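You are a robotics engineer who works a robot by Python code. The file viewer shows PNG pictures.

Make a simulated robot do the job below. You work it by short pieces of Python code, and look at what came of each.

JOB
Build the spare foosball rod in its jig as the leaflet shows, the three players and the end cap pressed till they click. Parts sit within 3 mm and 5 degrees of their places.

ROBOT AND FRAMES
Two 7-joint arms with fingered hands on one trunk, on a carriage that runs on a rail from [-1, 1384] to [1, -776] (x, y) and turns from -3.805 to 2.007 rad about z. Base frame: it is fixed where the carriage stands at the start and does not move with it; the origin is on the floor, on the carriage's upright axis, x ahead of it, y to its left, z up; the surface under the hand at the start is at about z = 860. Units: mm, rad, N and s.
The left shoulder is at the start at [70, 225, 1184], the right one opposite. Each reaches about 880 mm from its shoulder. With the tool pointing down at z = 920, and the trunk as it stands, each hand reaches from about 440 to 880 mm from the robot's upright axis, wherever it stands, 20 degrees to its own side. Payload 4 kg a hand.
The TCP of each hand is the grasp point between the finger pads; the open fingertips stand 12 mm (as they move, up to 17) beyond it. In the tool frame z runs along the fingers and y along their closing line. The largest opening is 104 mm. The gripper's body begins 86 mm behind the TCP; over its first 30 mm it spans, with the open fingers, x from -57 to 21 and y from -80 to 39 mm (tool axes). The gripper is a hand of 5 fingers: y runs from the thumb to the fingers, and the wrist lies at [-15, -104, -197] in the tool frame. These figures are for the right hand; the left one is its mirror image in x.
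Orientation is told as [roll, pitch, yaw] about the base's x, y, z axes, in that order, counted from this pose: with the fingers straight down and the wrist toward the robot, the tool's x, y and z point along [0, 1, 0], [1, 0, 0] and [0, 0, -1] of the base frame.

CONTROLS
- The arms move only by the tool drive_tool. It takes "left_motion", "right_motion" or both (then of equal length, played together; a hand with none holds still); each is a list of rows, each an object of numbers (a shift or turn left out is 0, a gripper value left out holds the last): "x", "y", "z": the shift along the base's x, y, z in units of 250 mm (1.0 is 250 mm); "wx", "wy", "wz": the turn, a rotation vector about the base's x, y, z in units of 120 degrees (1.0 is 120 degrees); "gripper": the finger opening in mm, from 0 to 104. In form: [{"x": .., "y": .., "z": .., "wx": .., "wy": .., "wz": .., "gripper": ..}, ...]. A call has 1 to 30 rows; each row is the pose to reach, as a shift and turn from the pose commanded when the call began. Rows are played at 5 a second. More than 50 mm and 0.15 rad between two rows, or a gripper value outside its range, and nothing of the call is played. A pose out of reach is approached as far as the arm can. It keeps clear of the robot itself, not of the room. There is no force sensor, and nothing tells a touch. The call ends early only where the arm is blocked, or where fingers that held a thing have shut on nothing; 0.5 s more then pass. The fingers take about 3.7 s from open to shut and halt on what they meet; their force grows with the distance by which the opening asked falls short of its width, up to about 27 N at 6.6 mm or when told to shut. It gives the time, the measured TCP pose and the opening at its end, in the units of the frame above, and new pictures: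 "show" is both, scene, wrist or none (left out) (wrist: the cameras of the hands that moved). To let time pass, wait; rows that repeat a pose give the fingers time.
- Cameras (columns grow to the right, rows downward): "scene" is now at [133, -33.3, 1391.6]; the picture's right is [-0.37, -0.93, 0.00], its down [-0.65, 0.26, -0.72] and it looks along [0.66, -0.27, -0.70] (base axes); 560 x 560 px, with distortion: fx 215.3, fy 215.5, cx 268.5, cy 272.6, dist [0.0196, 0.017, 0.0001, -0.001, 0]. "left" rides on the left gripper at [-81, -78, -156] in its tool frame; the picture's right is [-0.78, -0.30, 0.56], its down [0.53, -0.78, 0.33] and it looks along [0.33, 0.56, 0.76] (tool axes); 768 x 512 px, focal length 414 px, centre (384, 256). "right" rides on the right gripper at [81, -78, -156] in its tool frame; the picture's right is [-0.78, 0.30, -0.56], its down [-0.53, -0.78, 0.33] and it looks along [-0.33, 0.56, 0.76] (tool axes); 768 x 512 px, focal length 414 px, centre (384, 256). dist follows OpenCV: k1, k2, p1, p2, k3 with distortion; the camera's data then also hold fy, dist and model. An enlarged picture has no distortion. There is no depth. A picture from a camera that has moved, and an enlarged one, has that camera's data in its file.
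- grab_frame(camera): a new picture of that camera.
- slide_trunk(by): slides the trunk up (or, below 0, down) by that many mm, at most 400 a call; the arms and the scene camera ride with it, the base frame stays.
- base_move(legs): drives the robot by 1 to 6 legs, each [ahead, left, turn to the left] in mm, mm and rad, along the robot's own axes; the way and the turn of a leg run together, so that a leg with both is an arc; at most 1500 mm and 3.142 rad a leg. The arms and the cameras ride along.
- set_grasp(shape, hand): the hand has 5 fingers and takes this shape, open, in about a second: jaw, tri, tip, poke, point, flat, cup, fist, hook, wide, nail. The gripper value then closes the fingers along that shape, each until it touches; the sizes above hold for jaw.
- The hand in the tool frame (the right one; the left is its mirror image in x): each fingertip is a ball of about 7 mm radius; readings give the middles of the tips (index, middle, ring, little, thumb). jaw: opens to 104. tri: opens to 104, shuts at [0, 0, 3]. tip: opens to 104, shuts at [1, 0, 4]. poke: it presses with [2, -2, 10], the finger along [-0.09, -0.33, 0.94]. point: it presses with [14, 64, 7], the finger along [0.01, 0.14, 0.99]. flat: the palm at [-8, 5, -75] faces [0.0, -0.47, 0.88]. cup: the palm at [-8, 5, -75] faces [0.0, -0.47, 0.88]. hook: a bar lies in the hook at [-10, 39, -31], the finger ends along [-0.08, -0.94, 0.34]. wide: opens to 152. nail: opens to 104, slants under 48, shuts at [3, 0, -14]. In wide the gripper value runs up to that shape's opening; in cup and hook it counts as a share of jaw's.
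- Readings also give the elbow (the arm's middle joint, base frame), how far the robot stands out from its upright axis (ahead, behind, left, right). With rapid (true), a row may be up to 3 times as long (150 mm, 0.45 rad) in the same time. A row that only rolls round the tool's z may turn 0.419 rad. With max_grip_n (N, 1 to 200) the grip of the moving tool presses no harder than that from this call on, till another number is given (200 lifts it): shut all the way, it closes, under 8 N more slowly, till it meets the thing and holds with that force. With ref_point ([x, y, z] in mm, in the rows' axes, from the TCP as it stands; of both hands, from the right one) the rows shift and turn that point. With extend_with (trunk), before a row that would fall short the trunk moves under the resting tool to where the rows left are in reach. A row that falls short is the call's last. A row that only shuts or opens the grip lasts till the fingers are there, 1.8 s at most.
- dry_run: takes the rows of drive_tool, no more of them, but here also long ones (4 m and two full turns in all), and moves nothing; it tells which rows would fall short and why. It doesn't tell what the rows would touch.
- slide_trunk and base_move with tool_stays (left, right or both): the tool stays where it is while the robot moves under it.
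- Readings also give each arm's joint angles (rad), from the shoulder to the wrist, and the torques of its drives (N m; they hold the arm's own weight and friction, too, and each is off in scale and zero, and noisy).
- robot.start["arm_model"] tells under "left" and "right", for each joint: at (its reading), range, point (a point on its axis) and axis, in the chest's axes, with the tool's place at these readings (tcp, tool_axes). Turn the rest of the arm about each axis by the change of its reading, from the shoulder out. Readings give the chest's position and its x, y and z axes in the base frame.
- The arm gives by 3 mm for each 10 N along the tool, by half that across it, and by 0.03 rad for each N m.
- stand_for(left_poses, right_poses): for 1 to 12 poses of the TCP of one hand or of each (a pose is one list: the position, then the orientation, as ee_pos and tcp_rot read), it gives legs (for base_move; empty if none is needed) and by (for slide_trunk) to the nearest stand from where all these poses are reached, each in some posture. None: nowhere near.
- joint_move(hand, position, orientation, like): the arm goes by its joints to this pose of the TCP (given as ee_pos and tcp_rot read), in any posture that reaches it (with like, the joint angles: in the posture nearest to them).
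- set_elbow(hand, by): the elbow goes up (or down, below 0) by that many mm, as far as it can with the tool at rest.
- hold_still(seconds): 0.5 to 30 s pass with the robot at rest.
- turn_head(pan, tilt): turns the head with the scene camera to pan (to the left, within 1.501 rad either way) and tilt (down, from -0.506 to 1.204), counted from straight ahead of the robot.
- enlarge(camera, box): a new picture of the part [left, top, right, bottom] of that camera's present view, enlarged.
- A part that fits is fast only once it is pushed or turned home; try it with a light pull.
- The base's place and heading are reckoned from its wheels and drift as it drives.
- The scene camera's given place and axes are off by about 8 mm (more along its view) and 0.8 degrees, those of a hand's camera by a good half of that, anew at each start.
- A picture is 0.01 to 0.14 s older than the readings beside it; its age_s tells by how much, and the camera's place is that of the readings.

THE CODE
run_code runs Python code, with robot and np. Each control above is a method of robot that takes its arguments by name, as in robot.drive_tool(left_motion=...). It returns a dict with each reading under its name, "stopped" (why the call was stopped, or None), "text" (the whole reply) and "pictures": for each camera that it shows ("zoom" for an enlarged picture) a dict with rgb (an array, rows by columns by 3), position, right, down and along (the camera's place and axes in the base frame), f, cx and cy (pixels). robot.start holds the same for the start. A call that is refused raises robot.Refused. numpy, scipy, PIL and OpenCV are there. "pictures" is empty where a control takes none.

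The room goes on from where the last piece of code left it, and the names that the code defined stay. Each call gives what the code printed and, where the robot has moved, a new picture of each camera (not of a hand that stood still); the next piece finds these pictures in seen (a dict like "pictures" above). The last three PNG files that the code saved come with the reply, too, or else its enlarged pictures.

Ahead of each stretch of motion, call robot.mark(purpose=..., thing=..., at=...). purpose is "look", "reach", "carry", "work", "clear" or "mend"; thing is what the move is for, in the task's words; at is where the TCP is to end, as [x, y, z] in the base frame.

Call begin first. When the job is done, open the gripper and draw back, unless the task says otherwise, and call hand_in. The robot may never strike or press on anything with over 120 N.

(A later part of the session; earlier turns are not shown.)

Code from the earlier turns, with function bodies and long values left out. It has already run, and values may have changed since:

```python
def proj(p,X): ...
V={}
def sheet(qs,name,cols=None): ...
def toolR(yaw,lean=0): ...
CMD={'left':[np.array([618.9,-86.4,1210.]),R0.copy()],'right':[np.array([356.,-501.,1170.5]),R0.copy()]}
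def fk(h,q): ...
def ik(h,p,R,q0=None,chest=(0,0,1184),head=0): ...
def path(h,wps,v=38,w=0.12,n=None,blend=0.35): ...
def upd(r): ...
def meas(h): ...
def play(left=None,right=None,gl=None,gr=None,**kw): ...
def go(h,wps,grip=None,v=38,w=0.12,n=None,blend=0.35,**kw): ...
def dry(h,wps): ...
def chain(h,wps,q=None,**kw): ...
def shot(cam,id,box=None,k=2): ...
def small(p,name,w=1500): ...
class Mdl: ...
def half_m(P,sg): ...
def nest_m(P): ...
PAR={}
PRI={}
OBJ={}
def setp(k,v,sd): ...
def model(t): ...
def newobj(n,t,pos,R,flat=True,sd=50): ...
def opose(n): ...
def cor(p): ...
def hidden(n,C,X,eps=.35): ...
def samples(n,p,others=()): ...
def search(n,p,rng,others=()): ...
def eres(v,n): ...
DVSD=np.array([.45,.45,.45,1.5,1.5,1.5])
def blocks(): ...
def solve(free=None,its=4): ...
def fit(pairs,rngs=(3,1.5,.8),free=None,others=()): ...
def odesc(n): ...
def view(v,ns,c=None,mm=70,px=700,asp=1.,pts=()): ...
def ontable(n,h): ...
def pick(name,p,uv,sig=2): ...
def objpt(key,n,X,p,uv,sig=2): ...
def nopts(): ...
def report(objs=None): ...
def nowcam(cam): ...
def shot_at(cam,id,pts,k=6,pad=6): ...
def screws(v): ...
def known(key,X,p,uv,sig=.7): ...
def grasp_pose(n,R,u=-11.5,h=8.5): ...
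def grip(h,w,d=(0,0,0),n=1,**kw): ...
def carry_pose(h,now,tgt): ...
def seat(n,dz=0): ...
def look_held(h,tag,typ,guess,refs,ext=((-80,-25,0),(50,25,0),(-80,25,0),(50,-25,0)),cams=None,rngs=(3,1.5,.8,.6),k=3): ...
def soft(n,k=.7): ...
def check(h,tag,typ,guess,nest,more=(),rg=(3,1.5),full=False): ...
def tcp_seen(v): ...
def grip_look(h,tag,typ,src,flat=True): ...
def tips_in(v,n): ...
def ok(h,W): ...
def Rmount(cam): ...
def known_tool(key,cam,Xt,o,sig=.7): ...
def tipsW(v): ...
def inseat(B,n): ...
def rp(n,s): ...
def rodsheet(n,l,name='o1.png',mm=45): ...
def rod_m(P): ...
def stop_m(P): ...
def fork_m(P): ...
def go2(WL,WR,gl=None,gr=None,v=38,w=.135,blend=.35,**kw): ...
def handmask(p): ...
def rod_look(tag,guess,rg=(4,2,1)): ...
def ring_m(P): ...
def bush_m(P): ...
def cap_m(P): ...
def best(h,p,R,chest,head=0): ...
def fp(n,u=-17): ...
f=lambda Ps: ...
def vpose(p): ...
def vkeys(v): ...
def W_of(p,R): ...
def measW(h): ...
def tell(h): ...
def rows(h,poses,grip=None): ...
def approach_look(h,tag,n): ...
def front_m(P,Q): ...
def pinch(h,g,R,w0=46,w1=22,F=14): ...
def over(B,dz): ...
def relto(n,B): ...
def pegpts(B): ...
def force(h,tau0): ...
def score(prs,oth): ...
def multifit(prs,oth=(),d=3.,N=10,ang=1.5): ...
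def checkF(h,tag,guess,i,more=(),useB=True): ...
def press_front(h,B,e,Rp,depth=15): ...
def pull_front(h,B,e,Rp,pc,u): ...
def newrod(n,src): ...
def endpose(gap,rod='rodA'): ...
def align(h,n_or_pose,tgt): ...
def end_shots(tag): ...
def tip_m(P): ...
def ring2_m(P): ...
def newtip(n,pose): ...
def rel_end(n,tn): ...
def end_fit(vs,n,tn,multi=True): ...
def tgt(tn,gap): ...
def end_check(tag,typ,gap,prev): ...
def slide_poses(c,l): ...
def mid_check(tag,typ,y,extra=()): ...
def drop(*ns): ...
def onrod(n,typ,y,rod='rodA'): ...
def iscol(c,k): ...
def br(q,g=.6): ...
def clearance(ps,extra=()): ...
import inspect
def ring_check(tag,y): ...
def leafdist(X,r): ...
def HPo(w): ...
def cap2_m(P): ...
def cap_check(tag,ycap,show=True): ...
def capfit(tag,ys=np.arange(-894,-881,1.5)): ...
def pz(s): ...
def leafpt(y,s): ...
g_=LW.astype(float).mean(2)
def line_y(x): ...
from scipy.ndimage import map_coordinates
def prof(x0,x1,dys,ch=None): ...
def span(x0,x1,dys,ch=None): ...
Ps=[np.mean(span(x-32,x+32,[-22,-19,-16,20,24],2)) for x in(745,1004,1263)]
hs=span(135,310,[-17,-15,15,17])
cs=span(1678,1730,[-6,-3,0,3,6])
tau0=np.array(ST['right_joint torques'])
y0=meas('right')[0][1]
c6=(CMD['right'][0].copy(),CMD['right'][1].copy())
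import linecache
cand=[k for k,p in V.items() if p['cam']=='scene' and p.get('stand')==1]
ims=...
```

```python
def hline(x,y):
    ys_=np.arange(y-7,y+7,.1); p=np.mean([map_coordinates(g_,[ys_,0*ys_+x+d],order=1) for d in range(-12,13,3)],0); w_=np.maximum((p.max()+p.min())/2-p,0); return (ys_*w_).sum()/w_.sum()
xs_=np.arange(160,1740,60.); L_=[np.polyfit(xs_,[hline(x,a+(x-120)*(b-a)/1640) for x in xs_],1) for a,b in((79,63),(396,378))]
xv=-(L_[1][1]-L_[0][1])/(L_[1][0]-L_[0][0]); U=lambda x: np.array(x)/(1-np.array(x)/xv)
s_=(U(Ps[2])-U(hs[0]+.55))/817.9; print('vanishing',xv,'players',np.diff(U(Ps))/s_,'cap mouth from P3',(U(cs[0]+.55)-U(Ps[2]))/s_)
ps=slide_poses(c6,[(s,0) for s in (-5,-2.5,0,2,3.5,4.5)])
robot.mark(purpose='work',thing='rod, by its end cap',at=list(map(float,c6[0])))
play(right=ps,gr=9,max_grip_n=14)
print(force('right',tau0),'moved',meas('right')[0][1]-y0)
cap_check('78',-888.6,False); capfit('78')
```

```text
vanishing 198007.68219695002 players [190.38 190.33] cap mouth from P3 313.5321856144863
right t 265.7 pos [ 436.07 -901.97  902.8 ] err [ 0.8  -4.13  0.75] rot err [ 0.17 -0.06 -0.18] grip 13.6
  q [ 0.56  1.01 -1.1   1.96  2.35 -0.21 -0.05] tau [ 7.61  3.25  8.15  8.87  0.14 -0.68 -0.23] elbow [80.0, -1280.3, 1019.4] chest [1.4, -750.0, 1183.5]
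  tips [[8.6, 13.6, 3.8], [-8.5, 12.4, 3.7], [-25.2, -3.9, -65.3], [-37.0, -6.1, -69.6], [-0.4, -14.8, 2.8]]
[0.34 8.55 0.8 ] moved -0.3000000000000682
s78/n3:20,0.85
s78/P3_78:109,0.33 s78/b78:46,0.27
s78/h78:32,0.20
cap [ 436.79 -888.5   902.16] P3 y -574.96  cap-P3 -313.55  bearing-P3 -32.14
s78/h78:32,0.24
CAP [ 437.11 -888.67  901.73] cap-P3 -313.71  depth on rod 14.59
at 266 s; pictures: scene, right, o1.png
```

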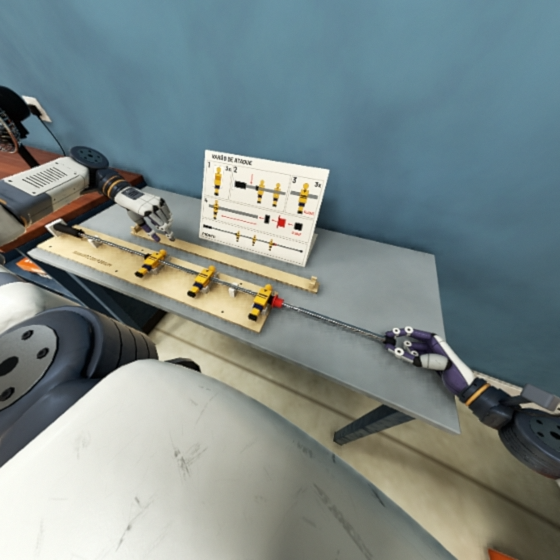

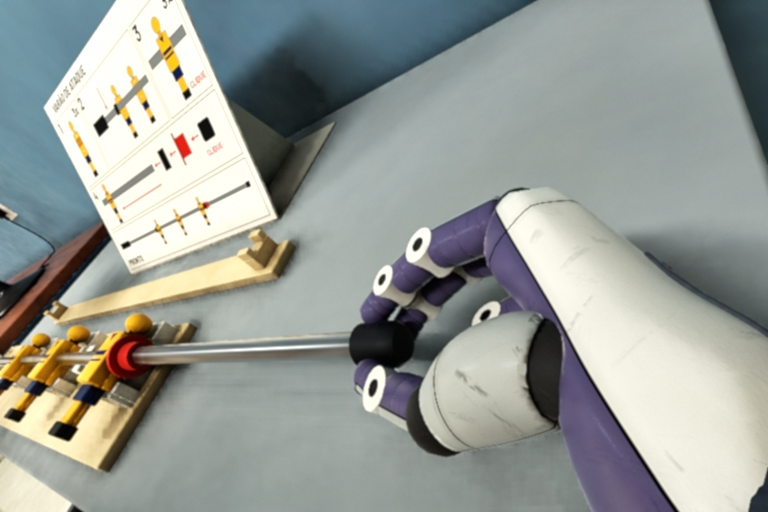

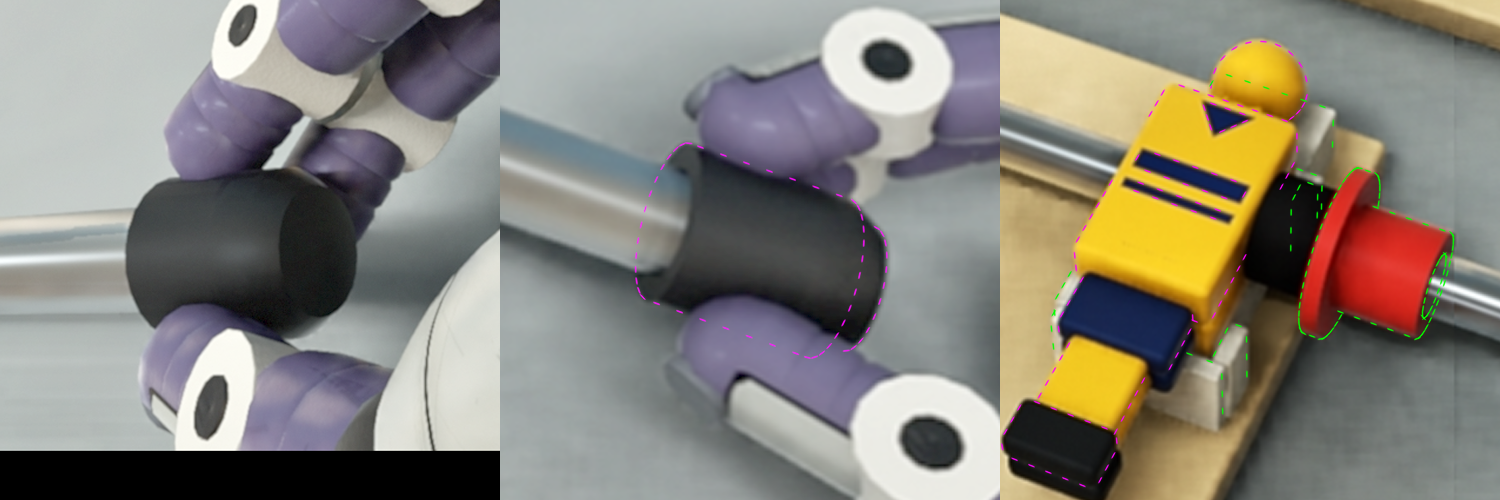

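```python
pr,Rr=CMD['right'][0].copy(),CMD['right'][1].copy(); pl,Rl=CMD['left'][0].copy(),CMD['left'][1].copy()
WR=[(pr+[0,-45,8],Rr),(pr+[0,-85,110],toolR(0,60))]; WL=[(pl+[0,0,60],Rl)]
if ok('right',WR) and ok('left',WL):
    robot.mark(purpose='clear',thing='end cap',at=list(map(float,WR[-1][0])))
    play(right=[(pr+[0,-2,0],Rr)],gr=[32])
    ps=path('right',WR,v=20); n=len(ps)
    play(left=path('left',WL,n=n),right=ps,gr=50)
    shot_at('scene','s79',[(400,260,900),(480,260,900),(350,-560,870),(420,-930,880),(490,-930,920)]); setp(('dv','s79'),PAR['dv','s77P'].copy(),DVSD)
    v='s79'; newrod('rodF','rodA'); PRI['ob','rodF'][1][:]=[.7,5,.3,.03,.01,.08]
    for i in(1,2,3):
        newobj('PF%d'%i,OBJ['P3']['t'],*opose('P%d'%i),flat=False); PRI['ob','PF%d'%i][1][:]=[1,3,.3,.5,1,.5]
    onrod('bF','bush',-607.1); onrod('RF','ring2',-590.9); newobj('cF','cap2',*opose('h78'),flat=False); PRI['ob','cF'][1][:]=[1,20,.3,1,.01,1]
    mv=['rodF','PF1','PF2','PF3','bF','cF']; fx=['stop','k1','k2','n1','n2','n3']; oth=mv+fx+['B1','B2','B3','RF']
    fit([(v,m) for m in fx],(2,1.2,.8),[('dv',v)],others=oth); fit([(v,m) for m in mv],(2.5,1.5,.8),[('ob',m) for m in mv],others=oth)
    for m in mv+['stop','n1','n2','n3']: odesc(m)
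    sheet([view(v,[],np.array(c,float),mm,520,asp=.8) for c,mm in(((436,180,900),80),((425,-190,900),70),((425,-385,900),70),((425,-590,900),70),((436,-895,900),40),((560,-420,950),420))],'o1.png',3)
```

```text
every row is in reach
every row is in reach
right t 266.4 pos [ 434.67 -898.87  903.4 ] err [-0.6   0.97  1.35] rot err [ 0.05 -0.11  0.16] grip 22.3
  q [ 0.56  1.   -1.1   1.96  2.35 -0.22 -0.06] tau [ 8.18  7.39  7.85  6.28 -0.07  0.1  -0.21] elbow [81.4, -1278.1, 1020.4] chest [0.4, -748.7, 1182.0]
  tips [[9.0, 18.8, 3.6], [-9.0, 18.2, 4.0], [-25.2, -3.9, -65.3], [-37.0, -6.1, -69.6], [0.0, -19.9, 3.4]]
left t 269.1 pos [ 439.82 -269.27 1070.7 ] err [-0.18  0.73  0.7 ] rot err [-0.05  0.11 -0.12] grip 46.1
  q [ 1.83  1.71 -1.67  1.26  2.5  -1.87 -1.59] tau [ 4.06 -5.39  7.62  1.33  0.69 -0.14 -0.05] elbow [154.6, -202.6, 1176.9] chest [-0.4, -749.3, 1184.7]
  tips [[-0.5, 30.1, 3.5], [8.0, -3.3, -48.1], [24.5, -6.8, -55.6], [37.3, -8.0, -62.9], [-0.4, -31.7, 2.4]]
right t 269.1 pos [ 437.14 -981.97 1013.6 ] err [1.87 0.88 1.55] rot err [-0.13  0.17  0.05] grip 49.7
  q [ 1.05  1.31 -1.26  2.1   2.02 -0.41  0.5 ] tau [ 7.33  5.82  9.4   1.75  0.    0.91 -0.19] elbow [55.5, -1317.6, 1137.3] chest [-0.4, -749.3, 1184.7]
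  tips [[8.9, 32.6, 3.8], [-8.7, 31.8, 4.0], [-25.2, -6.6, -55.6], [-35.9, -7.9, -61.8], [-0.2, -33.6, 3.0]]
s79/stop:24,0.15 s79/k1:15,0.11 s79/k2:18,0.21 s79/n1:14,0.12 s79/n2:14,0.07 s79/n3:22,0.43
s79/rodF:182,0.17 s79/PF1:111,0.28 s79/PF2:106,0.26 s79/PF3:111,0.28 s79/bF:45,0.26 s79/cF:40,0.24
rodF [434.1  243.39 902.14] rpy [89.99 -0.    0.06] +- [0.17 0.46 0.25 0.03 0.01 0.02]
PF1 [ 435.37 -195.37  902.38] rpy [-0.14 -0.18  0.38] +- [0.21 0.33 0.28 0.33 0.2  0.2 ]
PF2 [ 435.41 -384.91  902.65] rpy [ 0.29 -0.07 -0.15] +- [0.21 0.22 0.29 0.37 0.21 0.16]
PF3 [ 435.71 -574.92  902.56] rpy [-0.28  0.22 -0.31] +- [0.21 0.12 0.29 0.39 0.2  0.1 ]
bF [ 434.94 -607.04  901.91] rpy [89.89 -0.   -0.09] +- [0.13 0.09 0.17 0.23 0.01 0.25]
cF [ 436.   -888.72  901.64] rpy [90.39  0.    0.  ] +- [0.24 0.14 0.29 0.82 0.01 0.66]
stop [435.42 244.33 871.61] rpy [ 0.    0.   -0.05] +- [0.2  0.21 0.13 0.   0.   0.11]
n1 [ 435.19 -195.05  889.43] rpy [ 0.    0.   -0.01] +- [0.11 0.12 0.11 0.   0.   0.05]
n2 [ 435.1  -385.01  889.49] rpy [0.   0.   0.04] +- [0.09 0.12 0.11 0.   0.   0.03]
n3 [ 435.05 -574.88  889.54] rpy [ 0.   -0.    0.11] +- [0.09 0.14 0.1  0.   0.   0.04]
at 269 s; pictures: scene, right, left, o1.png
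```

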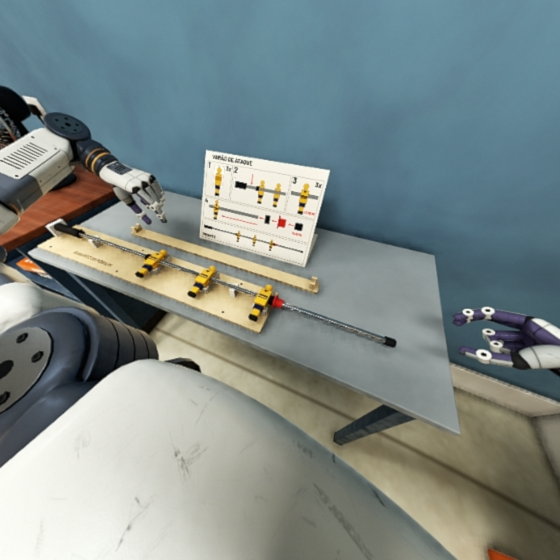

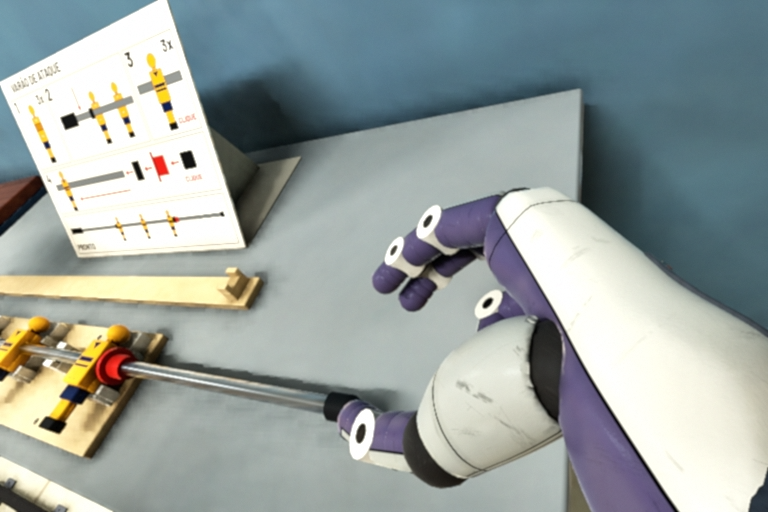

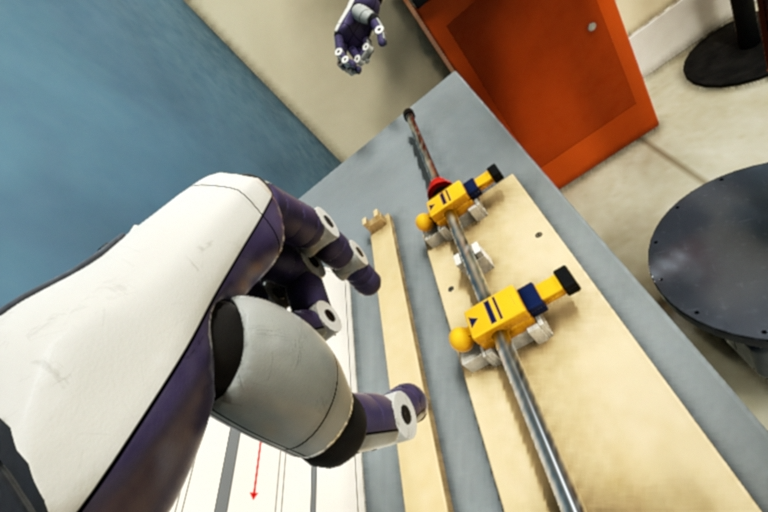

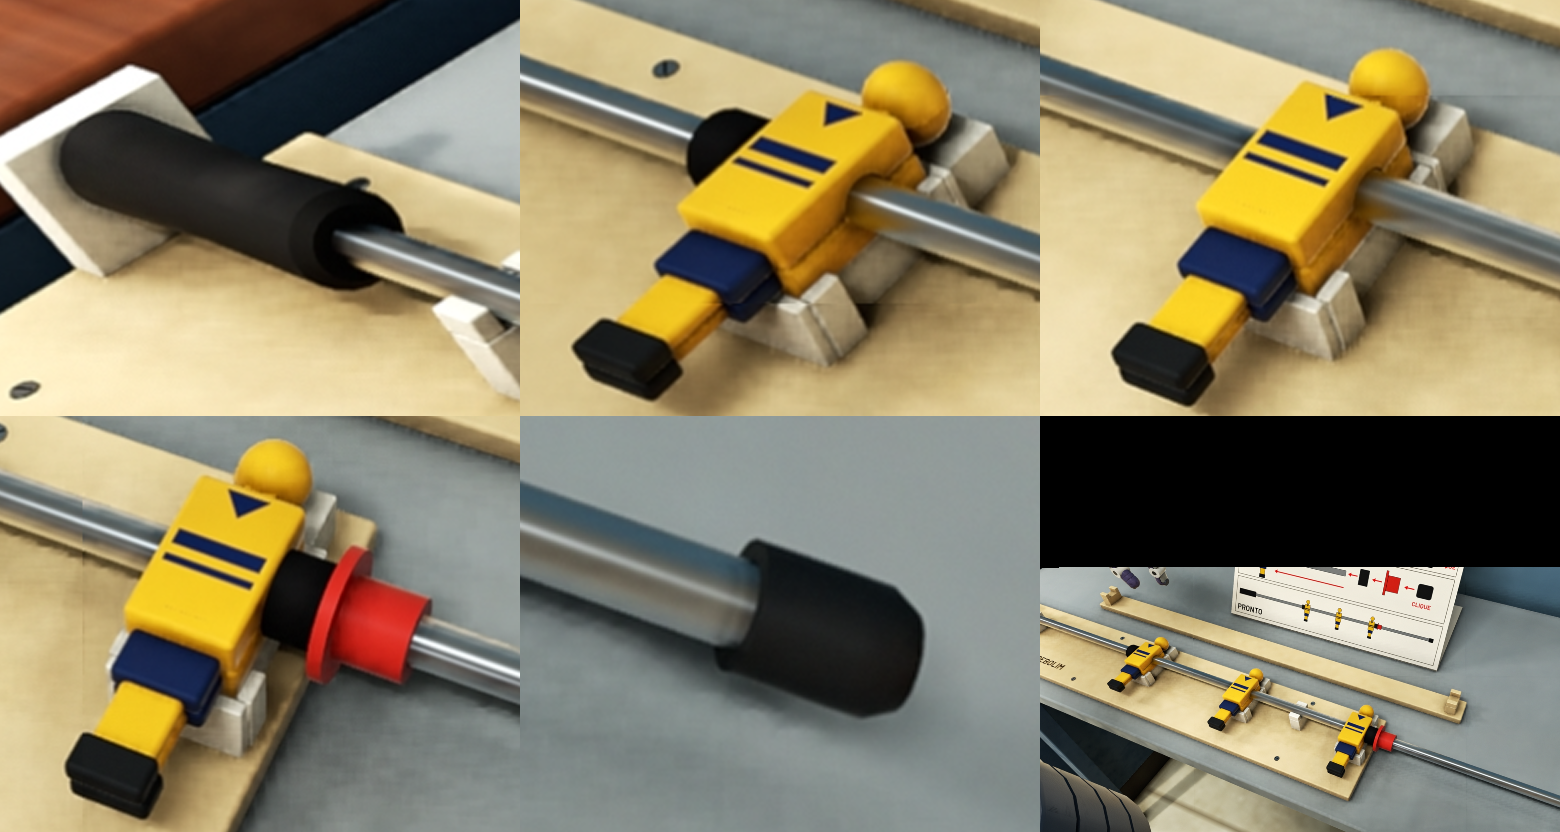

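Request:
hand_in()

```text
Handed in.
```

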